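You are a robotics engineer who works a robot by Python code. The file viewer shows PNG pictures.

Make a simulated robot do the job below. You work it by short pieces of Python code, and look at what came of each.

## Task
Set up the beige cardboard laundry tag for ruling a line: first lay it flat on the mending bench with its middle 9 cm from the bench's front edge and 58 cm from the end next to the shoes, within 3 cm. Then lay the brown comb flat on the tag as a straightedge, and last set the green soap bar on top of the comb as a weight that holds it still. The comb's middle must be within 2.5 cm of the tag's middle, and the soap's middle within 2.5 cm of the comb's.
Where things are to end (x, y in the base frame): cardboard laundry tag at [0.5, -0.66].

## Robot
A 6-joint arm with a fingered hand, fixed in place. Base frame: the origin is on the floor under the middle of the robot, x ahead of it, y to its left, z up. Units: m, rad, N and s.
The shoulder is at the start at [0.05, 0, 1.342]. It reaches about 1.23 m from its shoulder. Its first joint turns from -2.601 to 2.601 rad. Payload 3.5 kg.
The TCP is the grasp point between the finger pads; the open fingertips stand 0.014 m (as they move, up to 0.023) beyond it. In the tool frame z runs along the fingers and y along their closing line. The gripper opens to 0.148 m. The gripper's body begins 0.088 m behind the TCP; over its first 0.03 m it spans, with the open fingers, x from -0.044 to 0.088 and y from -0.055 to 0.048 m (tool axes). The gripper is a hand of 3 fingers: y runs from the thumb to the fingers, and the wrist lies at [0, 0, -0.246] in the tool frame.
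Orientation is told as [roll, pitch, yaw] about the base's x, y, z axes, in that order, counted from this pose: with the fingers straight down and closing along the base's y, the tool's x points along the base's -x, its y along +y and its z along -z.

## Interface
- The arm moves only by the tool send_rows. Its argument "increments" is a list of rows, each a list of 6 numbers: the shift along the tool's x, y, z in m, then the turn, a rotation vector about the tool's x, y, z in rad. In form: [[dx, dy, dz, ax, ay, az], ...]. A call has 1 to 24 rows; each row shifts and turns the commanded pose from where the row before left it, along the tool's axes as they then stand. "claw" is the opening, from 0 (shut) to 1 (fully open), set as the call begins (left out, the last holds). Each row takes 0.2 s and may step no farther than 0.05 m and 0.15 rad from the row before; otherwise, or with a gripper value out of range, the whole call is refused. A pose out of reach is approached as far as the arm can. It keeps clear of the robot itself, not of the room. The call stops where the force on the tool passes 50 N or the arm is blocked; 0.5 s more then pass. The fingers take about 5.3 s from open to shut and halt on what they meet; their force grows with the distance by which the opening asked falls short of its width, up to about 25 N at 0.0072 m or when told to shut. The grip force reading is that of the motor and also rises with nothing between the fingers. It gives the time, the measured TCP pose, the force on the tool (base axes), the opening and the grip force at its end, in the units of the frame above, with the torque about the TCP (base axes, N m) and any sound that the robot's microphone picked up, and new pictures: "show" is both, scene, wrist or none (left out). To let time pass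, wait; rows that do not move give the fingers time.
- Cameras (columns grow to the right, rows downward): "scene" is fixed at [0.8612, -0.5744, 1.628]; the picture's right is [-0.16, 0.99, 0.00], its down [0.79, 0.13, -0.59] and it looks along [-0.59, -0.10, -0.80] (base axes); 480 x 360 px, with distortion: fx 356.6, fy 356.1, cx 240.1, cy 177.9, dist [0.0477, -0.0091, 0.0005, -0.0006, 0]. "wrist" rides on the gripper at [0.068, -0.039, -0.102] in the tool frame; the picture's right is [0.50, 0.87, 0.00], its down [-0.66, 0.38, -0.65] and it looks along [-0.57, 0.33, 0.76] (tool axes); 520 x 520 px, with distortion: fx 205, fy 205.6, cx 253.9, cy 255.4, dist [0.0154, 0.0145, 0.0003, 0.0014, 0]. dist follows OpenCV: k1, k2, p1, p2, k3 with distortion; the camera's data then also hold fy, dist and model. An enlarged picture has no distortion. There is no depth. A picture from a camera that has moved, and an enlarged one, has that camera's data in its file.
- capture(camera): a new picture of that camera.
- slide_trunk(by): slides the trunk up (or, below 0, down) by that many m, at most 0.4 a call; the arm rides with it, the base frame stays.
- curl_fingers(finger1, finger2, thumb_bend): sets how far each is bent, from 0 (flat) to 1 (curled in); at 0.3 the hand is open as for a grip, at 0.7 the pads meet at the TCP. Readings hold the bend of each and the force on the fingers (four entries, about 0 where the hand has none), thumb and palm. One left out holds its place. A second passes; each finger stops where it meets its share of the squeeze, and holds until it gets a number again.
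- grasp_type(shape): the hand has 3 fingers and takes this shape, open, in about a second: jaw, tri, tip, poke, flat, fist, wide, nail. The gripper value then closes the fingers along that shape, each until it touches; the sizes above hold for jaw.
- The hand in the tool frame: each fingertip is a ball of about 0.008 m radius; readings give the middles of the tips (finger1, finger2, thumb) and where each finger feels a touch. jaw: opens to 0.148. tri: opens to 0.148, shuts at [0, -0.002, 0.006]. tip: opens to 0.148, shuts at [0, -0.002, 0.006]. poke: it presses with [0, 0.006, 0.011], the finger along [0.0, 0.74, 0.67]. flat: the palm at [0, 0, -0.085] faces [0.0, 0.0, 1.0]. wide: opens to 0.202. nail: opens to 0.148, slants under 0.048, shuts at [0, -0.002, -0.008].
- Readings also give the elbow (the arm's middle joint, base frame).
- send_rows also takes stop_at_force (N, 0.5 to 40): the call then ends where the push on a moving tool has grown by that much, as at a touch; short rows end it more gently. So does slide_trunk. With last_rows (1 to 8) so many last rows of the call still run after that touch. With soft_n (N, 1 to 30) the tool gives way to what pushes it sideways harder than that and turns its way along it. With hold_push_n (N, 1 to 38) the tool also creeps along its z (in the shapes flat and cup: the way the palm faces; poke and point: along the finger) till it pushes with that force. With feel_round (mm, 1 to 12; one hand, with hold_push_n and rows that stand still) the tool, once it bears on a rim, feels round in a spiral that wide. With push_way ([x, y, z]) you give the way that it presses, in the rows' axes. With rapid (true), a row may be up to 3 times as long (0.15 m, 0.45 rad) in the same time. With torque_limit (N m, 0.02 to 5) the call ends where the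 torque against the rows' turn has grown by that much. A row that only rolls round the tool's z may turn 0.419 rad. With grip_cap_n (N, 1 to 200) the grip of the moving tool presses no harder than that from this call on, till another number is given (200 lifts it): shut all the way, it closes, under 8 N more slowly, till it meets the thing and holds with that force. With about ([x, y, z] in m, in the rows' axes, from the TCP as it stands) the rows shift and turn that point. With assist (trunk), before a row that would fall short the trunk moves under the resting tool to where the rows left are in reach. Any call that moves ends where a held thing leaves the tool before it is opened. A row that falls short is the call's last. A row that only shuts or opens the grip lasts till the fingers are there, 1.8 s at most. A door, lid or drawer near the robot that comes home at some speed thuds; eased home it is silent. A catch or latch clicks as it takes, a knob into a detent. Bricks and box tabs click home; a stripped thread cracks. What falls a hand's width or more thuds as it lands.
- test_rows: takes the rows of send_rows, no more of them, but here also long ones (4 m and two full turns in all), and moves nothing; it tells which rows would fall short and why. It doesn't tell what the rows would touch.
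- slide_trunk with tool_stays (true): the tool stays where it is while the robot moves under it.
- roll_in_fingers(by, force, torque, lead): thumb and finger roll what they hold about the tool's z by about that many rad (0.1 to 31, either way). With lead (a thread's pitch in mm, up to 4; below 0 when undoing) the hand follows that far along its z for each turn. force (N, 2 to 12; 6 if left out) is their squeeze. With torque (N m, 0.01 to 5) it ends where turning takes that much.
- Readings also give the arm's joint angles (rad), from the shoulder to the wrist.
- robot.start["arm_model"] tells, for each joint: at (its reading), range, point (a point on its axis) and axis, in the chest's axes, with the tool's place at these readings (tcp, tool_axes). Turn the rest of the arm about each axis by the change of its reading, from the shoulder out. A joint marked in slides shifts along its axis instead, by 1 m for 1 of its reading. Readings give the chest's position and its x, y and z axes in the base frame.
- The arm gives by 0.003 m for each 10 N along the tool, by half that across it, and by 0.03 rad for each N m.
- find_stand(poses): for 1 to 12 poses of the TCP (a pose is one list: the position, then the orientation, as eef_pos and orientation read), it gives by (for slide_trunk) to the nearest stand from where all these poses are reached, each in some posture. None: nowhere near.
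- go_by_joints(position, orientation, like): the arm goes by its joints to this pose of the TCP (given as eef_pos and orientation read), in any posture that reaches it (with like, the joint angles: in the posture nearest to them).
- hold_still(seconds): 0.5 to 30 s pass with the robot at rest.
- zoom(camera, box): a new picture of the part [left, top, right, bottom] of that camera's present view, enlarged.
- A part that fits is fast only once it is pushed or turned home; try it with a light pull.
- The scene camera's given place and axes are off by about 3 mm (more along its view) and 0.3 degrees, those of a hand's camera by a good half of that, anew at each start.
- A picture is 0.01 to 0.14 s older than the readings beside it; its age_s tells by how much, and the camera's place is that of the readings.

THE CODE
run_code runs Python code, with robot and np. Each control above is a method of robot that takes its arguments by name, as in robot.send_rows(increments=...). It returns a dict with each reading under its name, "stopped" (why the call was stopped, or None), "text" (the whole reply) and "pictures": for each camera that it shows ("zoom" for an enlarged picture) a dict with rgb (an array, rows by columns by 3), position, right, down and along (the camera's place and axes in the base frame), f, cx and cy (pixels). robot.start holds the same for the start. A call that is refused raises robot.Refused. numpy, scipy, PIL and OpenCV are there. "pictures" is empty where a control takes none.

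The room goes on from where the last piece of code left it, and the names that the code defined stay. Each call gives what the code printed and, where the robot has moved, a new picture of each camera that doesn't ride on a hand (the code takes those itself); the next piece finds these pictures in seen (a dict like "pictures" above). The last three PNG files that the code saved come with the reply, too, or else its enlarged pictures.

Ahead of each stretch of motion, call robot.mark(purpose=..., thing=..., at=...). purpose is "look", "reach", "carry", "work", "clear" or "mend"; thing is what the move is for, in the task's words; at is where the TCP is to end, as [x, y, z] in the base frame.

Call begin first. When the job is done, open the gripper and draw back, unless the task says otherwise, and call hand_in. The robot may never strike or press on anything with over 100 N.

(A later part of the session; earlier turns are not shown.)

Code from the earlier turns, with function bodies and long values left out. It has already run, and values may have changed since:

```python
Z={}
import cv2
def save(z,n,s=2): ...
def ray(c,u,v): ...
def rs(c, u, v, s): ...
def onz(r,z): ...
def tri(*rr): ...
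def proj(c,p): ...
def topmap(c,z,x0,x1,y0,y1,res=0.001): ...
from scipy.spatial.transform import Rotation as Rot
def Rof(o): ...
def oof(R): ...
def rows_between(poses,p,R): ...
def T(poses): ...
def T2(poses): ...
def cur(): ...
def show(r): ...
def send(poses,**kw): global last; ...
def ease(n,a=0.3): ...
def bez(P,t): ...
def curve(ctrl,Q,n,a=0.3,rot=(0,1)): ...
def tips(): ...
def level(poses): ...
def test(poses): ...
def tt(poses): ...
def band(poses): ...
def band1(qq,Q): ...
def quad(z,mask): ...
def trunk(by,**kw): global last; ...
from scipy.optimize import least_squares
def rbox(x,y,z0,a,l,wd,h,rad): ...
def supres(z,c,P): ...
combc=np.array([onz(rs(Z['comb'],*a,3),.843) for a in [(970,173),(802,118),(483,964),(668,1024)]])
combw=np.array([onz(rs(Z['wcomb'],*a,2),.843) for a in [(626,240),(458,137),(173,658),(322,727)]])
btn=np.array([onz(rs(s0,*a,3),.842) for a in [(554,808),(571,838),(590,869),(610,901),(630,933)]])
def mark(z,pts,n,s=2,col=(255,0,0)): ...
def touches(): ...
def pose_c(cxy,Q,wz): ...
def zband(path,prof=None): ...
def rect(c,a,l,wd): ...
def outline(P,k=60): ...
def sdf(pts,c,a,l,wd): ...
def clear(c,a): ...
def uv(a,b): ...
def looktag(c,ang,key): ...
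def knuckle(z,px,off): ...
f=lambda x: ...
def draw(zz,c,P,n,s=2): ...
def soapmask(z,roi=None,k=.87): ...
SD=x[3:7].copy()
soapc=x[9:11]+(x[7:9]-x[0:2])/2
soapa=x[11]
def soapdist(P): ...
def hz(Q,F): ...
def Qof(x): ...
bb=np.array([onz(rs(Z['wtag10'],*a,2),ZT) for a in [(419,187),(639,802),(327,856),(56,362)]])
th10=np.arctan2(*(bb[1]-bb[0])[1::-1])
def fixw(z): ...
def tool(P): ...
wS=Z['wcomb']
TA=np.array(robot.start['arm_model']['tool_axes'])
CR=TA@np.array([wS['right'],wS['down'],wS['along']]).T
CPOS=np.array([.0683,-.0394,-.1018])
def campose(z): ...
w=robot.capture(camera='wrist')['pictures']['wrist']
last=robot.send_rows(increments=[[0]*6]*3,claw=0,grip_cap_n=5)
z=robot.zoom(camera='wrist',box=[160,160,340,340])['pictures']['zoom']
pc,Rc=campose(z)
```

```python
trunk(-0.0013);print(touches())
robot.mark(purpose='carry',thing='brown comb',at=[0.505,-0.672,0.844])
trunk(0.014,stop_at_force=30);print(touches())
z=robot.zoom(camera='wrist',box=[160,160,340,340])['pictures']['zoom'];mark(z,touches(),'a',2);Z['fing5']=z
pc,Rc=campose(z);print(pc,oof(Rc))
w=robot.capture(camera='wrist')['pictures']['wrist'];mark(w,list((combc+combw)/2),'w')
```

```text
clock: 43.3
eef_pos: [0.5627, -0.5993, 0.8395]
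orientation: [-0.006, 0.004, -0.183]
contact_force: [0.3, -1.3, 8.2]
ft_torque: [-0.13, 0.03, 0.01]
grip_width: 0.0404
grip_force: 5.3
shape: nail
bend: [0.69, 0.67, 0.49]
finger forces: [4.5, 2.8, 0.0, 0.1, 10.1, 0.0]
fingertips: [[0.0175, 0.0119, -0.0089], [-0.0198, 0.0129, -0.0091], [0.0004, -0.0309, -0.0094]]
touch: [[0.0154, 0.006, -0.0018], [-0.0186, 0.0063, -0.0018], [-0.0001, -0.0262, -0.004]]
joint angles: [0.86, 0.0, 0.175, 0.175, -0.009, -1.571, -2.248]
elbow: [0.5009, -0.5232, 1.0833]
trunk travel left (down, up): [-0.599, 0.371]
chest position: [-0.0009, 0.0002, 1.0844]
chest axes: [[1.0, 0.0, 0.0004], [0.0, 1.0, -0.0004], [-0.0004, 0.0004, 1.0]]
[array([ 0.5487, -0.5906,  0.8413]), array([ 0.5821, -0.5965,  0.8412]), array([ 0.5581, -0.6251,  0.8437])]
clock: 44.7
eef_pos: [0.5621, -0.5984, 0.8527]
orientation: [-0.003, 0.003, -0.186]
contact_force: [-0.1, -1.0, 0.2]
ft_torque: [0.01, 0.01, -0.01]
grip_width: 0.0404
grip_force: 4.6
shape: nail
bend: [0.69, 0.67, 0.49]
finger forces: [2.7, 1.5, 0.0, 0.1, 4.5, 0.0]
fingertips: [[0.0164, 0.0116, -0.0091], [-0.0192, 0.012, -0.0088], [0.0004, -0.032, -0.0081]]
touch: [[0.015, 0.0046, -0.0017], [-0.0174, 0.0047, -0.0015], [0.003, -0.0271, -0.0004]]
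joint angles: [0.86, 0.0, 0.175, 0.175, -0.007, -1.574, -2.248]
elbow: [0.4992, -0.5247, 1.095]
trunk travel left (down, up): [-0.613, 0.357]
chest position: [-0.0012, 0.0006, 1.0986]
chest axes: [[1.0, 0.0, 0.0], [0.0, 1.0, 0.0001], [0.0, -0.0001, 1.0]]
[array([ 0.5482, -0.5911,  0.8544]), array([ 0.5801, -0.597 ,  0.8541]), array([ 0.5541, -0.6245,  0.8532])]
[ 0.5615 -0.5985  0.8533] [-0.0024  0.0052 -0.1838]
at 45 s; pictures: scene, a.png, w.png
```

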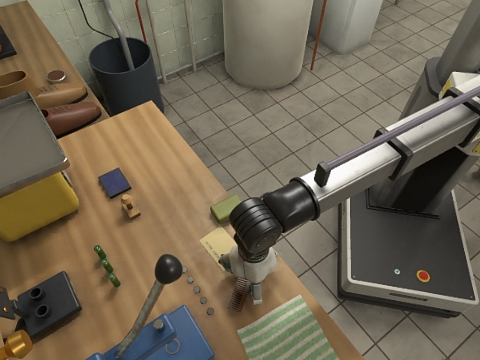

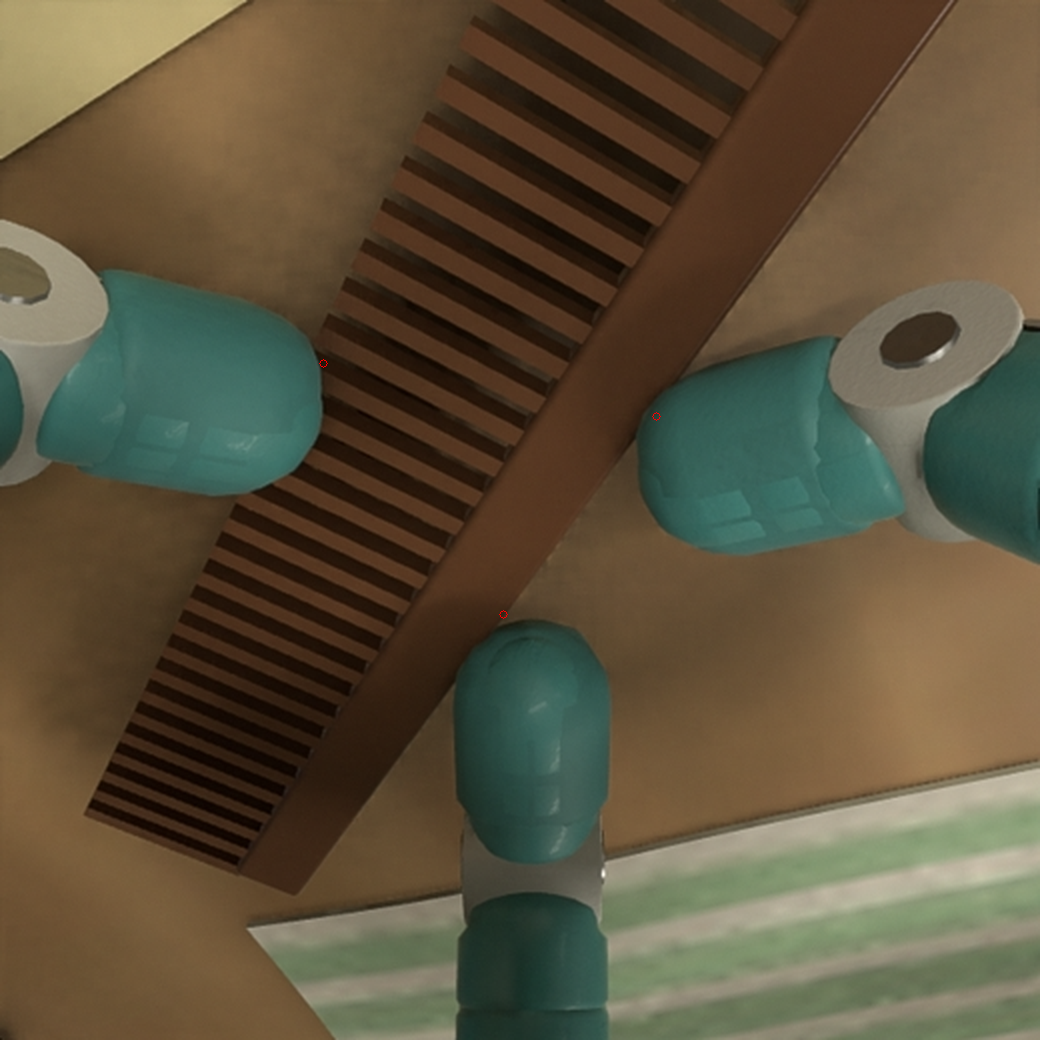

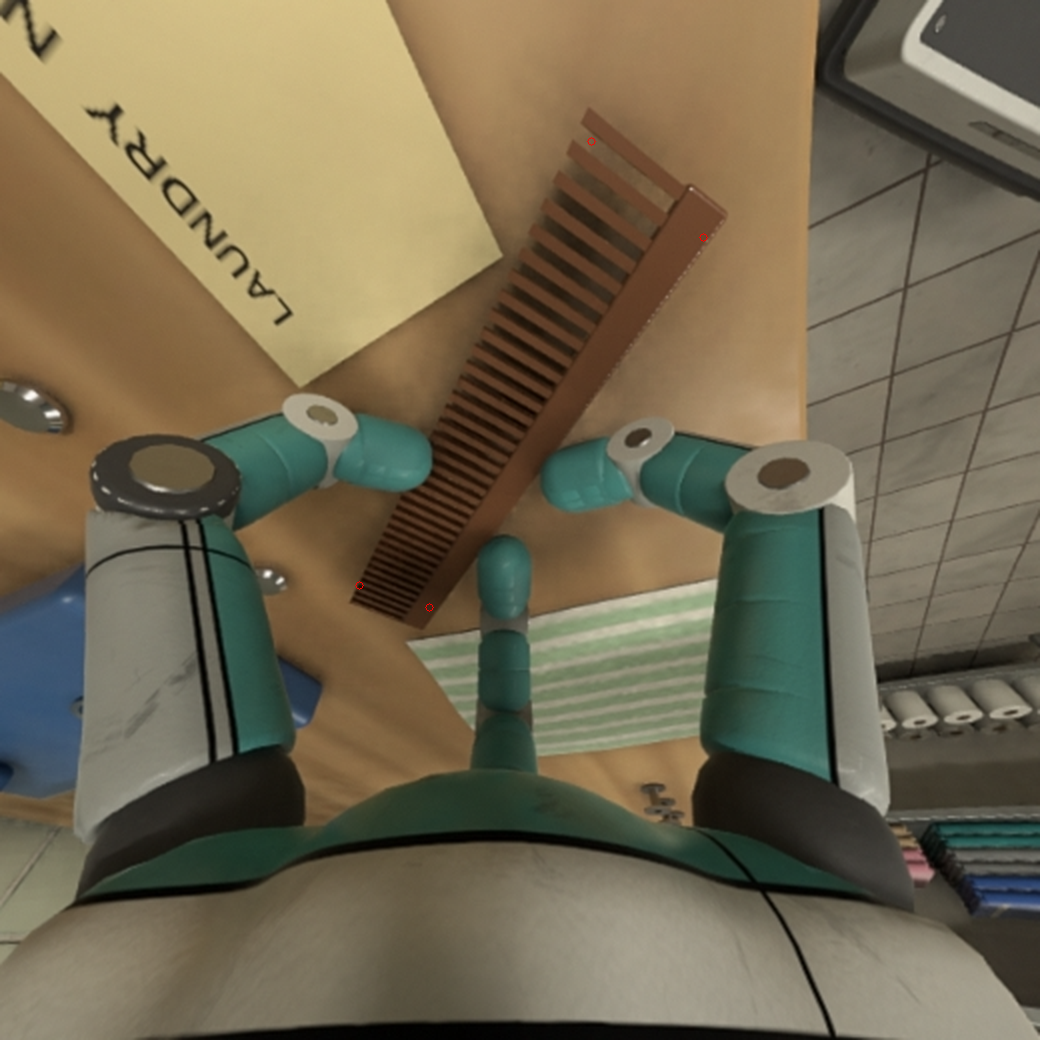

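```python
# refit the soap from the parts that were visible after the slide
zs=fixw(Z['wtag10']);zt_=Z['tag10']
def edge_res(z,pts,P):
    h=cv2.convexHull(proj(z,P).T.astype(np.float32));return [cv2.pointPolygonTest(h,(float(a),float(b)),True) for a,b in pts]
pw=(np.array([(277,0),(303,100),(345,152),(420,156),(700,70),(925,2)])+.5)/2-.5
ps=(np.array([(559,30),(570,90),(630,178)])+.5)/3-.5
o=least_squares(lambda x:np.r_[edge_res(zs,pw,rbox(x[0],x[1],.8395,x[2],*SD)),edge_res(zt_,ps,rbox(x[0],x[1],.8395,x[2],*SD))],[*soapc,soapa],x_scale=.01,diff_step=1e-3);print(o.x,np.degrees(o.x[2]),o.fun.round(1))
soapc,soapa=o.x[:2],o.x[2]
tagf=np.array([onz(rs(zs,*a,2),.8417) for a in [(419,187),(639,802),(327,856),(56,362)]]).mean(0);print(tagf)
p,R=cur();CM=np.array([.001,-.0113,0])
Q=Rof([0,0,th10-np.pi/2])
q=tagf-Q@CM+(p-pc);q[2]=p[2]
path=level(curve([q],Q,10,a=.4))
TH=[(np.array([0,-.032,-.008]),.009),(np.array([0,-.055,-.019]),.012),(np.array([0,-.072,-.05]),.014)]
for q_,Q_ in path[5:]:
    cm=q_+Q_@CM;P=outline(rect(cm,oof(Q_)[2],.16,.032),15)
    print([round(float(soapdist(q_+Q_@k-[0,0,.01])-r_),4) for k,r_ in TH],round(min(soapdist(np.r_[a,.852]) for a in P),4),round(float(sdf(btn[:,:2],cm,oof(Q_)[2],.16,.032).min()-.008),4))
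e=ease(10,.4);b=zband(path,e);print(b)
path=[(a+[0,0,(b[0]+b[1])/2000*s],Q_) for (a,Q_),s in zip(path,e)]
q_,Q_=path[-1]
if min(soapdist(q_+Q_@k-[0,0,.01])-r_ for k,r_ in TH)>.004 and test(path):
    robot.mark(purpose='carry',thing='brown comb',at=[float(q[0]),float(q[1]),0.8435])
    send(path);print(touches())
    w=robot.capture(camera='wrist')['pictures']['wrist'];mark(fixw(w),list(bb)+[tagf],'w');pc,Rc=campose(w);print(pc,oof(Rc),pc+Rc@CM)
    z=robot.zoom(camera='scene',box=[170,195,270,295])['pictures']['zoom'];save(z,'s',3)
```

```text
[ 0.3958 -0.6849 -0.8634] -49.47125299147112 [ 0.6 -0.2  0.4 -0.2  0.1 -0.2  0.6 -1.5 -0.5]
[ 0.4979 -0.6784  0.8417]
[0.0662, 0.0475, 0.0454] 0.0484 0.0173
[0.0539, 0.0357, 0.0364] 0.041 0.0152
[0.0456, 0.0281, 0.0316] 0.0359 0.0129
[0.0409, 0.0241, 0.0296] 0.0329 0.0125
[0.0393, 0.0229, 0.029] 0.0319 0.0126
(-2.0, 2.5, 10)
every row is in reach
fingertips at the last pose, as now bent (base frame): [[0.502, -0.652, 0.862], [0.53, -0.676, 0.862], [0.486, -0.695, 0.861]]
clock: 47.2
eef_pos: [0.5072, -0.6715, 0.8533]
orientation: [-0.001, -0.001, -0.725]
contact_force: [0.3, 0.5, -0.7]
ft_torque: [0.02, 0.0, 0.0]
grip_width: 0.0406
grip_force: 5.7
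shape: nail
bend: [0.68, 0.67, 0.49]
finger forces: [3.2, 2.6, 0.0, 0.0, 6.2, 0.1]
fingertips: [[0.0175, 0.0105, -0.0096], [-0.0208, 0.0121, -0.0094], [0.0004, -0.032, -0.0081]]
touch: [[0.0161, 0.0049, -0.0019], [-0.0199, 0.0058, -0.0027], [0.0007, -0.0272, -0.0005]]
joint angles: [0.972, 0.0, 0.187, 0.187, -0.002, -1.571, -1.817]
elbow: [0.4512, -0.5877, 1.0963]
joints allow a turn about the tool's z of: [4.712, -1.047]
trunk travel left (down, up): [-0.613, 0.357]
chest position: [-0.0012, 0.0006, 1.0984]
chest axes: [[1.0, 0.0, 0.0], [0.0, 1.0, 0.0], [0.0, 0.0, 1.0]]
[array([ 0.4984, -0.6572,  0.8552]), array([ 0.5259, -0.6804,  0.856 ]), array([ 0.4886, -0.6914,  0.8538])]
[ 0.5077 -0.6704  0.8532] [-0.0005  0.0016 -0.7252] [ 0.4994 -0.6781  0.8532]
at 47 s; pictures: scene, w.png, s.png
```

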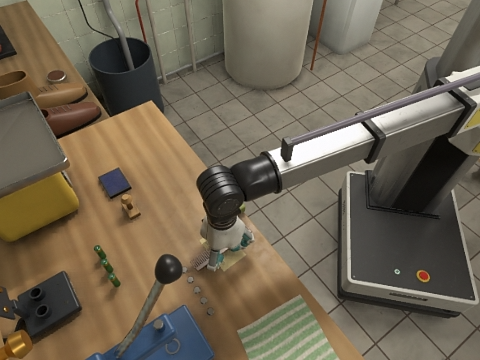

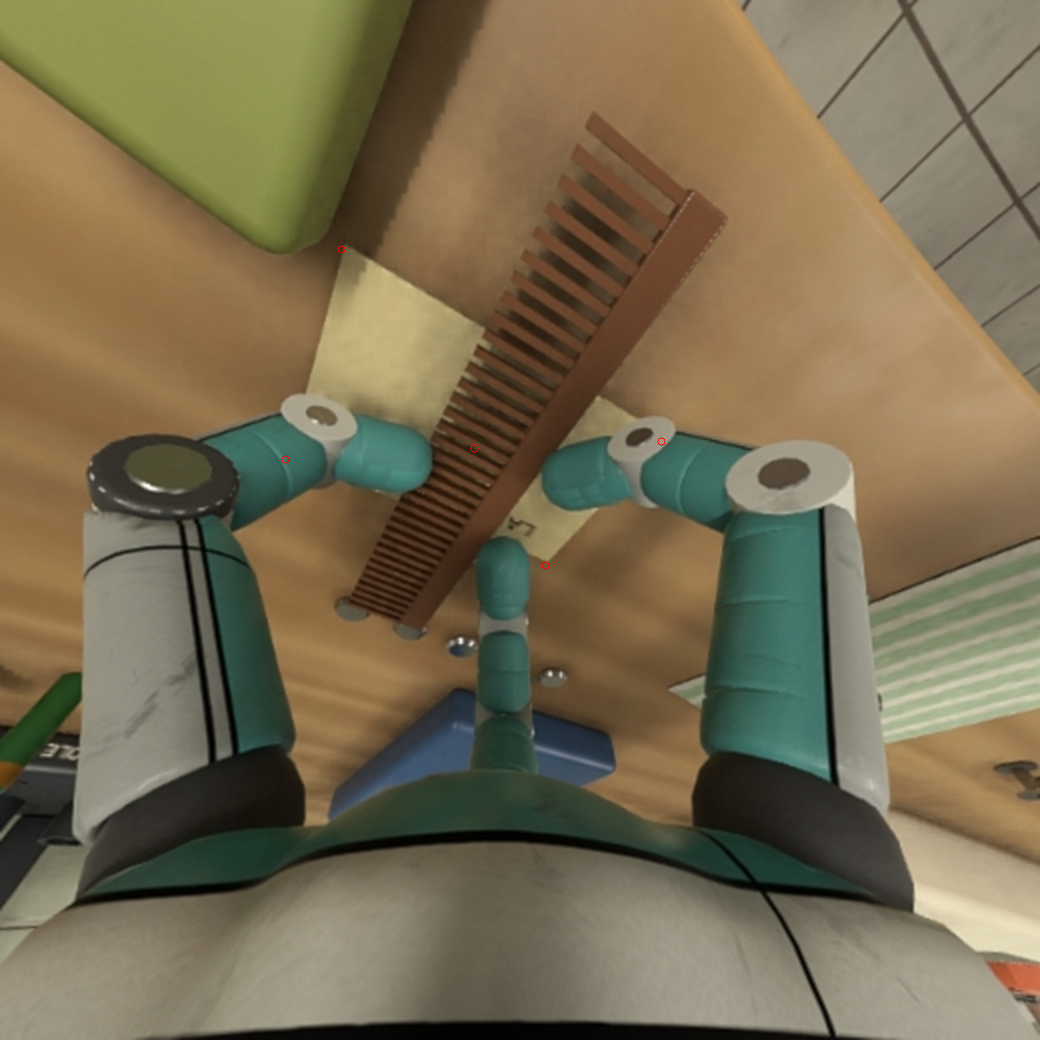

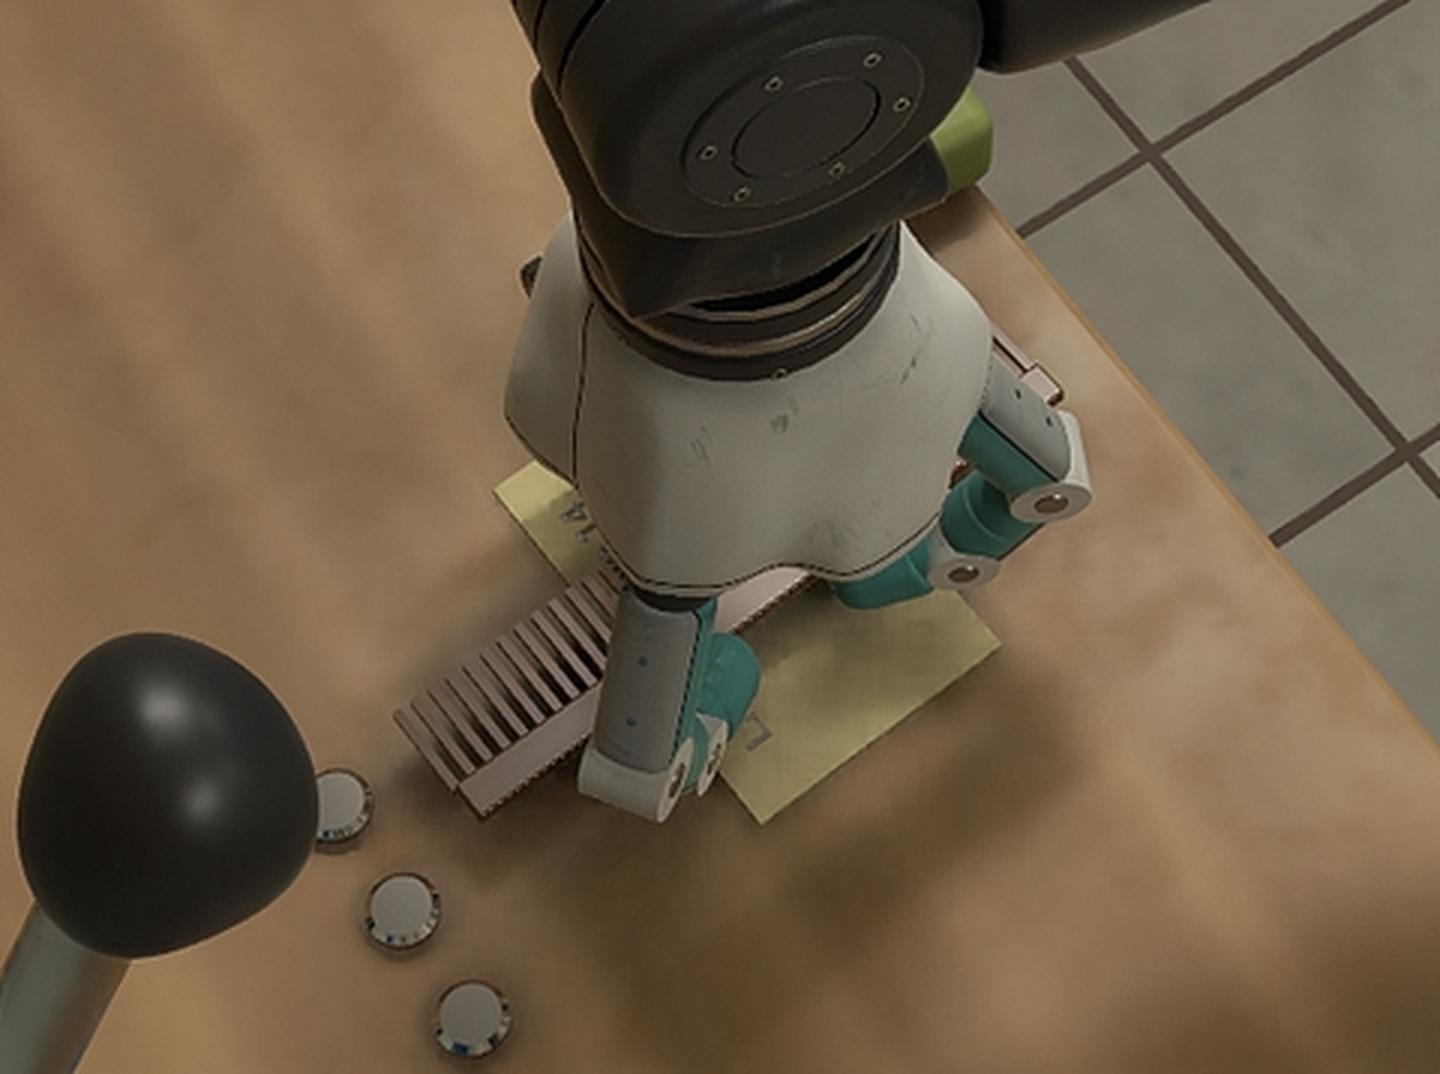

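```python
trunk(-0.0108,stop_at_force=2);print(touches())
w=robot.capture(camera='wrist')['pictures']['wrist'];print(campose(w)[0])
p,R=cur()
robot.mark(purpose='clear',thing='brown comb',at=[float(x) for x in p+[0,0,.05]])
last=robot.send_rows(increments=[[0]*6]*2,claw=0.345);show(last);print(touches())
z=robot.zoom(camera='wrist',box=[160,160,340,340])['pictures']['zoom'];mark(z,touches(),'a',2)
```

```text
clock: 48.7
eef_pos: [0.5065, -0.6708, 0.8434]
orientation: [-0.001, -0.001, -0.725]
contact_force: [-0.6, 0.1, 0.2]
ft_torque: [-0.03, 0.02, 0.01]
grip_width: 0.0405
grip_force: 5.1
shape: nail
bend: [0.68, 0.67, 0.49]
finger forces: [2.9, 2.5, 0.0, 0.0, 6.1, 0.0]
fingertips: [[0.0175, 0.0105, -0.0096], [-0.0208, 0.0121, -0.0094], [-0.0003, -0.032, -0.0085]]
touch: [[0.0164, 0.0059, -0.0008], [-0.0192, 0.0048, -0.0021], [0.0007, -0.0266, -0.0015]]
joint angles: [0.972, 0.0, 0.187, 0.187, -0.003, -1.571, -1.819]
elbow: [0.4508, -0.5862, 1.0889]
trunk travel left (down, up): [-0.604, 0.366]
chest position: [0.0, -0.0009, 1.0882]
chest axes: [[1.0, 0.0, 0.0], [0.0, 1.0, 0.0], [0.0, 0.0, 1.0]]
stopped: the force on the tool changed by as much as was asked; the commanded pose is now the measured one
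[array([ 0.4981, -0.6555,  0.8442]), array([ 0.5241, -0.6799,  0.8455]), array([ 0.4883, -0.6902,  0.8449])]
[ 0.5081 -0.6722  0.8449]
clock: 52.5
eef_pos: [0.5069, -0.6703, 0.843]
orientation: [-0.003, -0.001, -0.725]
contact_force: [0.4, 0.1, 2.0]
mean force: [-0.02, -0.24, 2.93]
ft_torque: [-0.07, 0.04, 0.02]
grip_width: 0.0477
grip_force: 0.0
shape: nail
bend: [0.63, 0.6, 0.47]
finger forces: [0.1, 0.1, 0.0, 0.1, 2.0, 0.0]
fingertips: [[0.0246, 0.0148, -0.0082], [-0.028, 0.016, -0.0063], [0.0, -0.0339, -0.0064]]
touch: [-, -, [0.0004, -0.0315, 0.0023]]
joint angles: [0.97, 0.0, 0.187, 0.187, -0.003, -1.571, -1.819]
elbow: [0.4518, -0.5872, 1.0902]
joints allow a turn about the tool's z of: [4.712, -1.047]
trunk travel left (down, up): [-0.604, 0.366]
chest position: [0.0, -0.0007, 1.0877]
chest axes: [[1.0, 0.0004, 0.0001], [-0.0004, 1.0, -0.0001], [-0.0001, 0.0001, 1.0]]
[array([ 0.4857, -0.6936,  0.8408])]
at 52 s; pictures: scene, a.png
```

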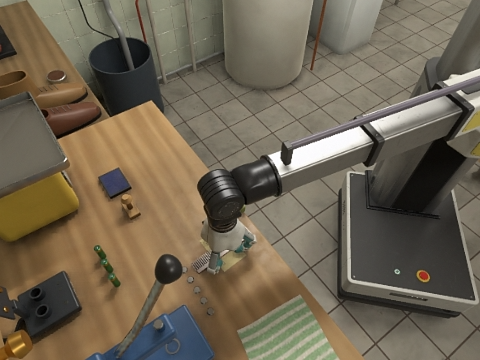

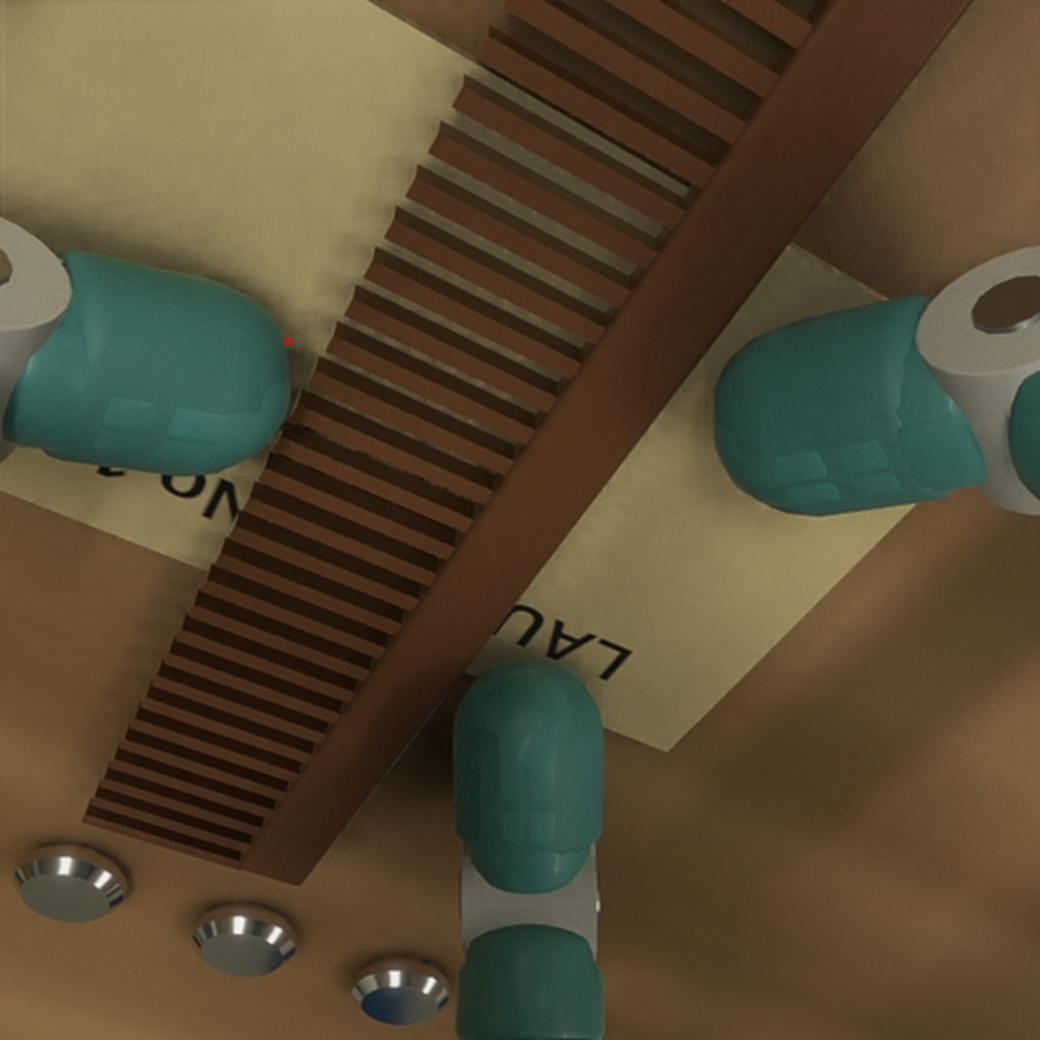

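```python
trunk(0.052)
w=robot.capture(camera='wrist')['pictures']['wrist'];mark(fixw(w),list(bb)+[tagf],'w')
z=fixw(robot.zoom(camera='wrist',box=[50,0,260,210])['pictures']['zoom']);Z['wsoap3']=z
draw(z,None,rbox(*soapc,.8395,soapa,*SD),'a')
```

```text
clock: 53.7
eef_pos: [0.5074, -0.6717, 0.8955]
orientation: [-0.001, -0.001, -0.725]
contact_force: [-0.1, 0.0, 0.4]
ft_torque: [0.01, -0.01, 0.01]
grip_width: 0.0512
grip_force: 0.0
shape: nail
bend: [0.59, 0.59, 0.48]
finger forces: [0.0, 0.0, 0.1, 0.0, 0.0, 0.0]
fingertips: [[0.0291, 0.0174, -0.0065], [-0.0278, 0.0175, -0.0055], [-0.0007, -0.0335, -0.0063]]
joint angles: [0.972, 0.0, 0.187, 0.187, -0.002, -1.571, -1.819]
elbow: [0.4519, -0.5882, 1.1419]
trunk travel left (down, up): [-0.656, 0.314]
chest position: [0.0005, -0.0001, 1.14]
chest axes: [[1.0, -0.0001, 0.0], [0.0001, 1.0, 0.0001], [0.0, -0.0001, 1.0]]
at 54 s; pictures: scene, w.png, a.png
```

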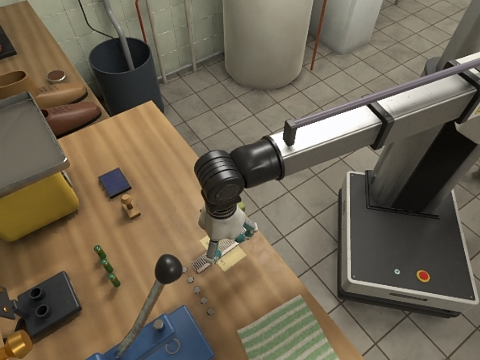

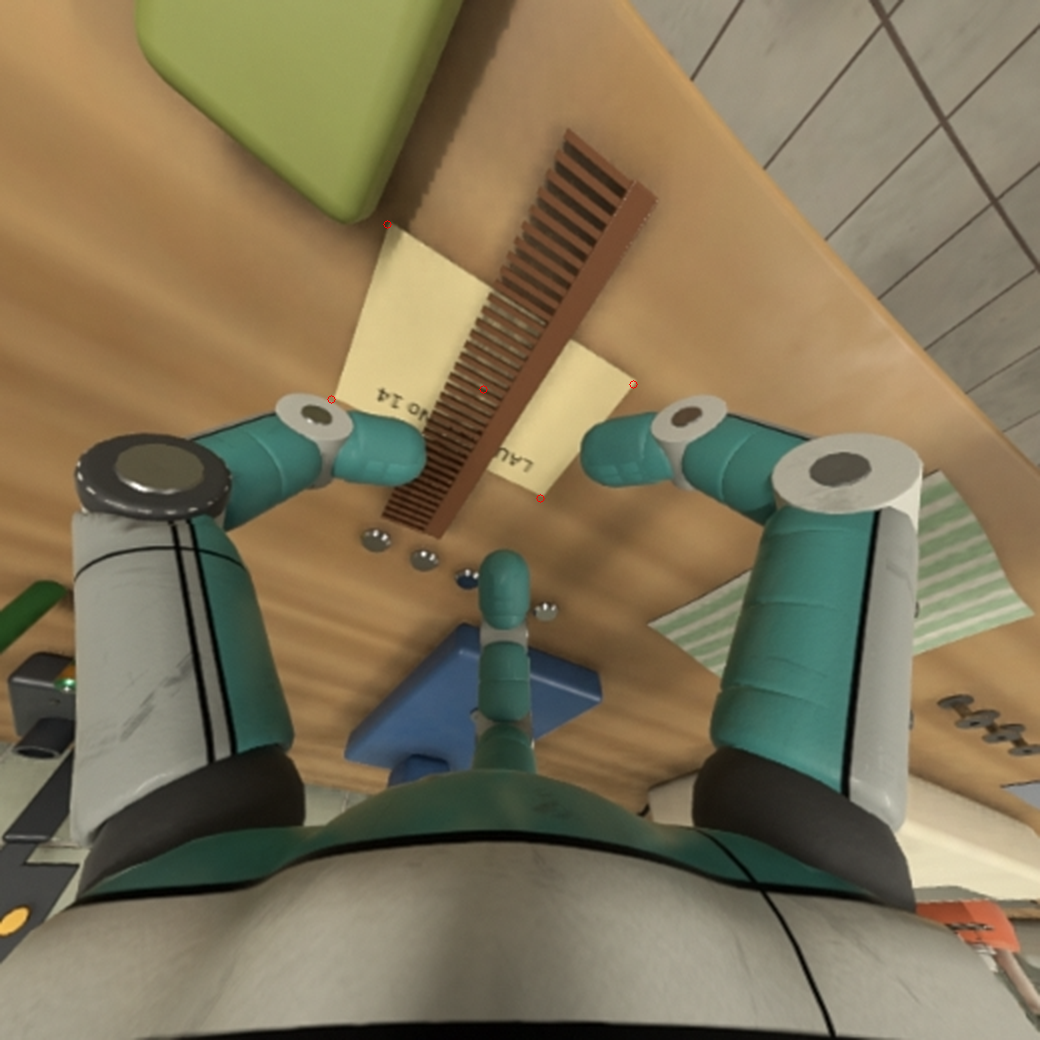

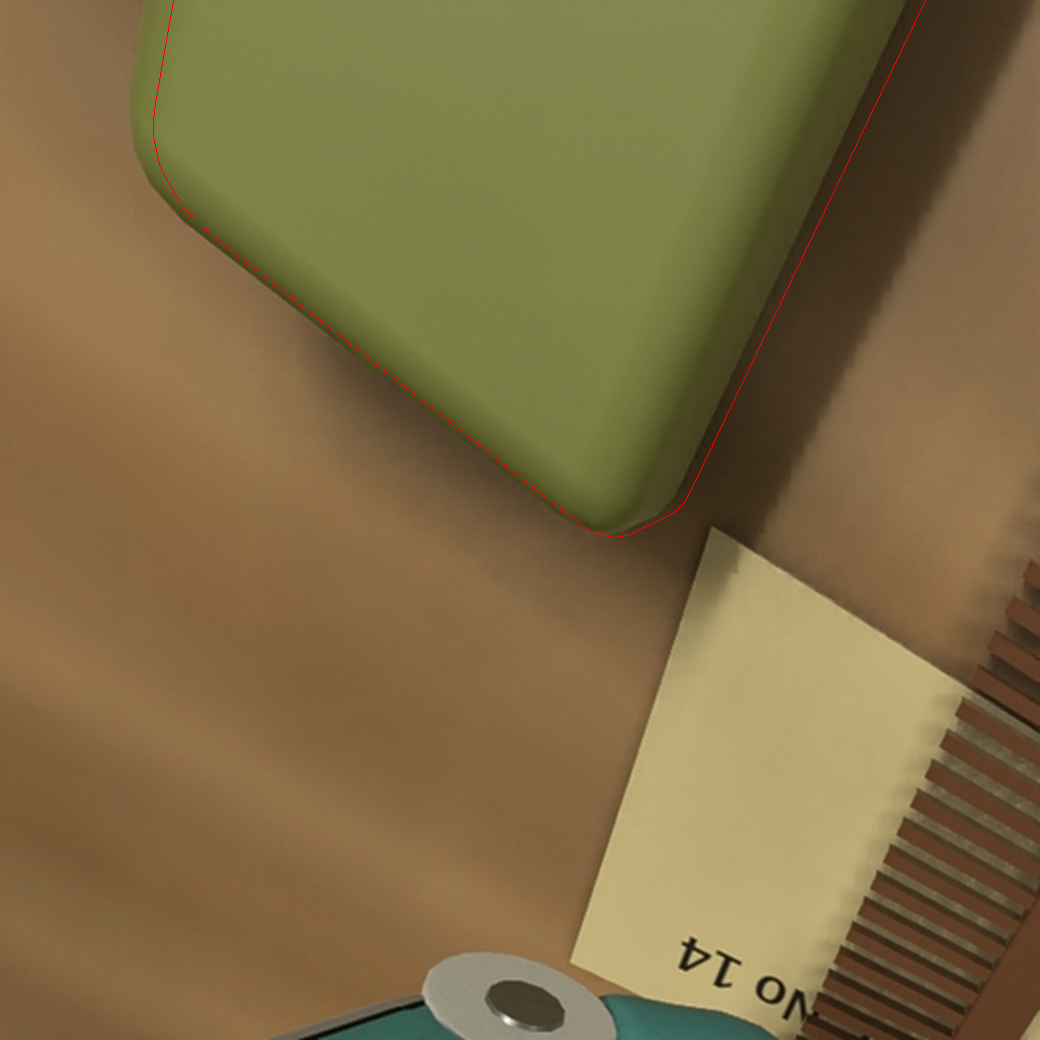

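```python
wf=fixw(w)
cb=np.array([onz(rs(wf,*a,2),.8455) for a in [(568,129),(657,197),(438,539),(382,515)]]);combf=cb.mean(0);print(combf,[np.linalg.norm(cb[i]-cb[i-1]).round(4) for i in range(4)])
soapc=np.array([.3950,-.6856]);soapa=np.radians(-49.0)
p,R=cur();Q=Rof([0,0,soapa])
q=np.r_[soapc,p[2]]+0.018*Q[:,1]
path=level(curve([q],Q,9,a=.4));e=ease(9,.4);b=zband(path,e);print(b)
path=[(a+[0,0,(b[0]+b[1])/2000*s],Q_) for (a,Q_),s in zip(path,e)]
if test(path):
    robot.mark(purpose='reach',thing='green soap bar',at=[float(q[0]),float(q[1]),0.86])
    send(path,claw=0.68,grip_cap_n=10);print(q)
    z=fixw(robot.zoom(camera='wrist',box=[130,90,380,340])['pictures']['zoom']);Z['wsoap4']=z;print(campose(z)[0])
    draw(z,None,rbox(*soapc,.8395,soapa,*SD),'a')
    z=robot.zoom(camera='scene',box=[170,195,270,295])['pictures']['zoom'];mark(z,list(cb)+list(bb),'s',3);Z['stack']=z
```

```text
[ 0.5001 -0.6785  0.8455] [np.float64(0.1591), np.float64(0.0311), np.float64(0.162), np.float64(0.0308)]
(-1.5, 2.5, 9)
every row is in reach
fingertips at the last pose, as now bent (base frame): [[0.403, -0.64, 0.902], [0.441, -0.684, 0.902], [0.383, -0.695, 0.902]]
clock: 56.0
eef_pos: [0.4094, -0.6746, 0.8954]
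orientation: [-0.005, 0.001, -0.851]
contact_force: [0.0, -0.4, -0.5]
ft_torque: [-0.02, -0.02, 0.03]
grip_width: 0.0992
grip_force: 0.1
shape: nail
bend: [0.43, 0.43, 0.44]
finger forces: [0.0, 0.1, 0.0, 0.0, 0.1, 0.0]
fingertips: [[0.0504, 0.0295, 0.0063], [-0.0498, 0.0296, 0.0063], [-0.0002, -0.0574, 0.0052]]
joint angles: [1.08, 0.0, 0.162, 0.162, -0.005, -1.571, -1.798]
elbow: [0.3617, -0.5861, 1.1423]
joints allow a turn about the tool's z of: [4.712, -1.222]
trunk travel left (down, up): [-0.656, 0.314]
chest position: [0.0005, -0.0001, 1.14]
chest axes: [[1.0, 0.0, 0.0], [0.0, 1.0, 0.0001], [0.0, -0.0001, 1.0]]
[ 0.4086 -0.6738  0.8955]
[ 0.4091 -0.6721  0.8948]
at 56 s; pictures: scene, a.png, s.png
```

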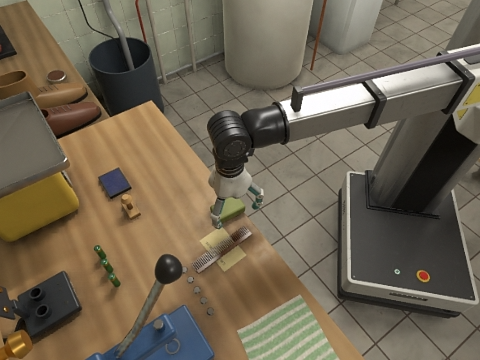

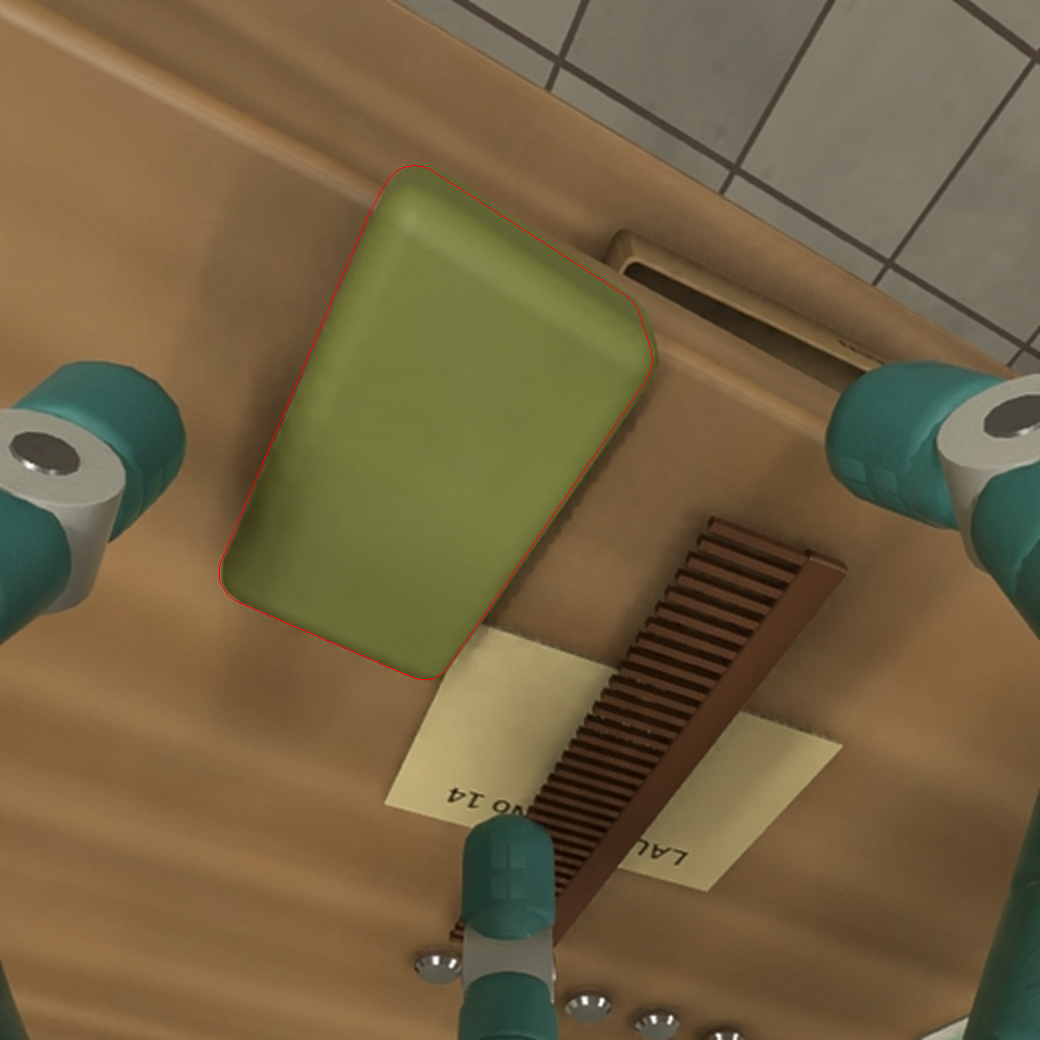

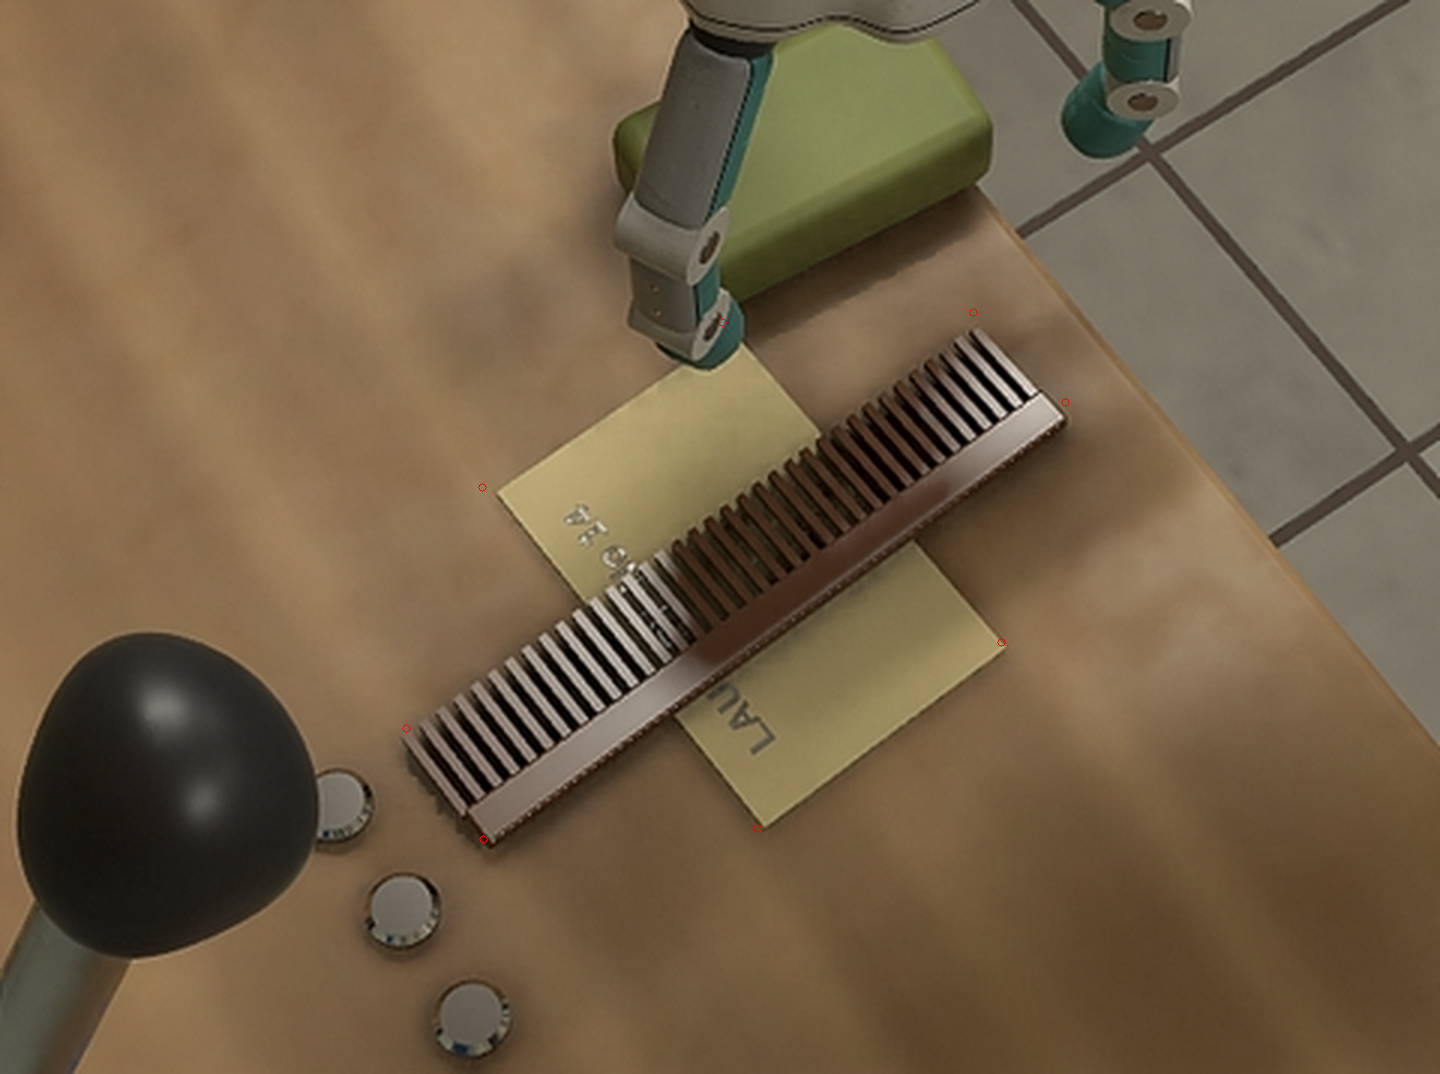

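```python
trunk(-0.035)
def fitsoap(z,z0,x0):
    c=soapmask(z,k=.97)
    o=least_squares(lambda x:supres(z,c,rbox(x[0],x[1],z0,x[2],*SD)),x0,loss='soft_l1',x_scale=.01)
    draw(z,c,rbox(o.x[0],o.x[1],z0,o.x[2],*SD),'a');return o.x,np.abs(o.fun).mean()
z=fixw(robot.zoom(camera='wrist',box=[130,90,380,340])['pictures']['zoom']);x,er=fitsoap(z,.8395,[*soapc,soapa]);pc,Rc=campose(z)
rel=Rc.T@(np.r_[x[:2],.853]-pc);print(x,er,pc,rel)
if np.hypot(rel[0],rel[1]+.0195)<.004:
    last=robot.curl_fingers(finger1=.66,finger2=.66,thumb_bend=.495);show(last);print(touches())
    z=fixw(robot.zoom(camera='wrist',box=[130,90,380,340])['pictures']['zoom']);x,er=fitsoap(z,.8395,x);pc,Rc=campose(z);Z['grip']=z
    rel=Rc.T@(np.r_[x[:2],.853]-pc);print(x,er,pc,rel)
```

```text
clock: 57.0
eef_pos: [0.4089, -0.6723, 0.86]
orientation: [-0.003, 0.001, -0.851]
contact_force: [0.3, -0.3, -0.5]
ft_torque: [-0.01, -0.01, 0.01]
grip_width: 0.0992
grip_force: 0.1
shape: nail
bend: [0.43, 0.43, 0.44]
finger forces: [0.1, 0.0, 0.1, 0.0, 0.0, 0.0]
fingertips: [[0.0504, 0.0295, 0.0063], [-0.0498, 0.0296, 0.0063], [-0.0002, -0.0574, 0.0052]]
joint angles: [1.08, 0.0, 0.162, 0.162, -0.005, -1.571, -1.798]
elbow: [0.3628, -0.5839, 1.1057]
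trunk travel left (down, up): [-0.621, 0.349]
chest position: [0.0001, 0.0001, 1.1056]
chest axes: [[1.0, 0.0, 0.0], [0.0, 1.0, 0.0], [0.0, 0.0, 1.0]]
[ 0.3956 -0.686  -0.8576] 0.47374412789895504 [ 0.4093 -0.6734  0.8604] [-0.0005 -0.0186  0.0074]
clock: 58.3
eef_pos: [0.4089, -0.6724, 0.8601]
orientation: [-0.005, 0.001, -0.851]
contact_force: [0.1, 0.9, 0.5]
mean force: [-0.05, 0.01, -0.12]
ft_torque: [0.03, 0.01, -0.01]
grip_width: 0.0617
grip_force: 0.3
shape: fingers
bend: [0.51, 0.52, 0.49]
finger forces: [0.0, 0.0, 0.0, 0.1, 0.2, 0.0]
fingertips: [[0.0364, 0.0201, 0.008], [-0.0349, 0.0192, 0.008], [0.0004, -0.047, 0.0058]]
joint angles: [1.08, 0.0, 0.162, 0.162, -0.005, -1.571, -1.798]
elbow: [0.3628, -0.5839, 1.1057]
trunk travel left (down, up): [-0.621, 0.349]
chest position: [0.0001, 0.0001, 1.1057]
chest axes: [[1.0, 0.0, 0.0], [0.0, 1.0, 0.0001], [0.0, -0.0001, 1.0]]
[]
[ 0.3968 -0.6849 -0.8596] 0.540170642298842 [ 0.4093 -0.6734  0.8605] [-0.0004 -0.017   0.0075]
at 58 s; pictures: scene, a.png
```

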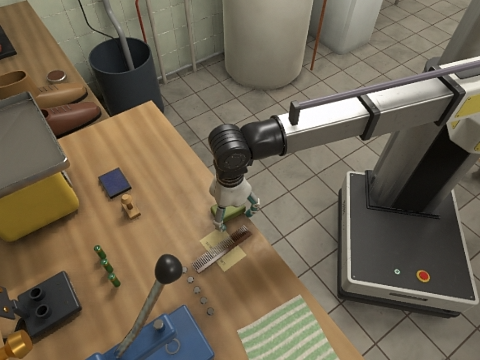

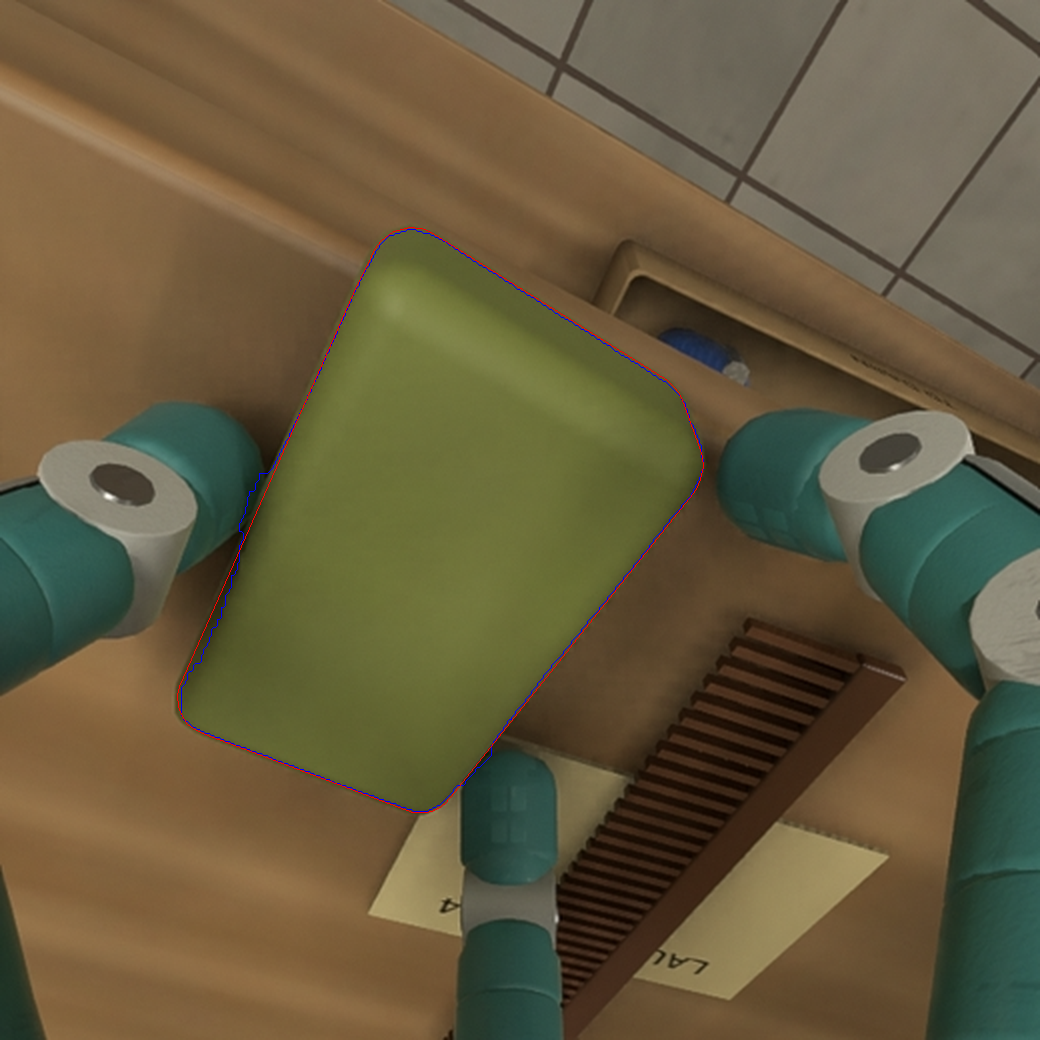

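```python
r=robot.capture(camera='wrist');print(r['text'])
if 'eef_pos' not in r: r=robot.send_rows(increments=[[0]*6]);print(r['text'])
last=r;print(touches())
z=fixw(robot.zoom(camera='wrist',box=[130,90,380,340])['pictures']['zoom']);x,er=fitsoap(z,.8395,x);pc,Rc=campose(z);Z['grip']=z
rel=Rc.T@(np.r_[x[:2],.853]-pc);print(x,er,pc,rel)
```

```text
taken
clock: 59.1
eef_pos: [0.409, -0.6724, 0.8601]
orientation: [-0.003, 0.001, -0.851]
contact_force: [-0.2, -0.3, -0.1]
mean force: [-0.25, -0.26, -0.15]
ft_torque: [0.01, -0.03, 0.0]
grip_width: 0.0545
grip_force: 0.7
shape: fingers
bend: [0.56, 0.57, 0.49]
finger forces: [0.1, 0.3, 0.0, 0.1, 0.3, 0.0]
fingertips: [[0.0281, 0.0171, 0.0086], [-0.0266, 0.0155, 0.0086], [0.0004, -0.047, 0.0058]]
touch: [-, [-0.0261, 0.0072, 0.0077], [0.0005, -0.0406, 0.0069]]
joint angles: [1.08, 0.0, 0.162, 0.162, -0.005, -1.571, -1.798]
elbow: [0.3628, -0.5839, 1.1057]
joints allow a turn about the tool's z of: [4.712, -1.222]
trunk travel left (down, up): [-0.621, 0.349]
chest position: [0.0001, 0.0001, 1.1057]
chest axes: [[1.0, 0.0, 0.0], [0.0, 1.0, 0.0001], [0.0, -0.0001, 1.0]]
[array([ 0.4316, -0.6873,  0.8524]), array([ 0.3781, -0.6988,  0.8533])]
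[ 0.3968 -0.6848 -0.8605] 0.5816863590238895 [ 0.4094 -0.6734  0.8605] [-0.0003 -0.017   0.0075]
at 59 s; pictures: scene, a.png
```

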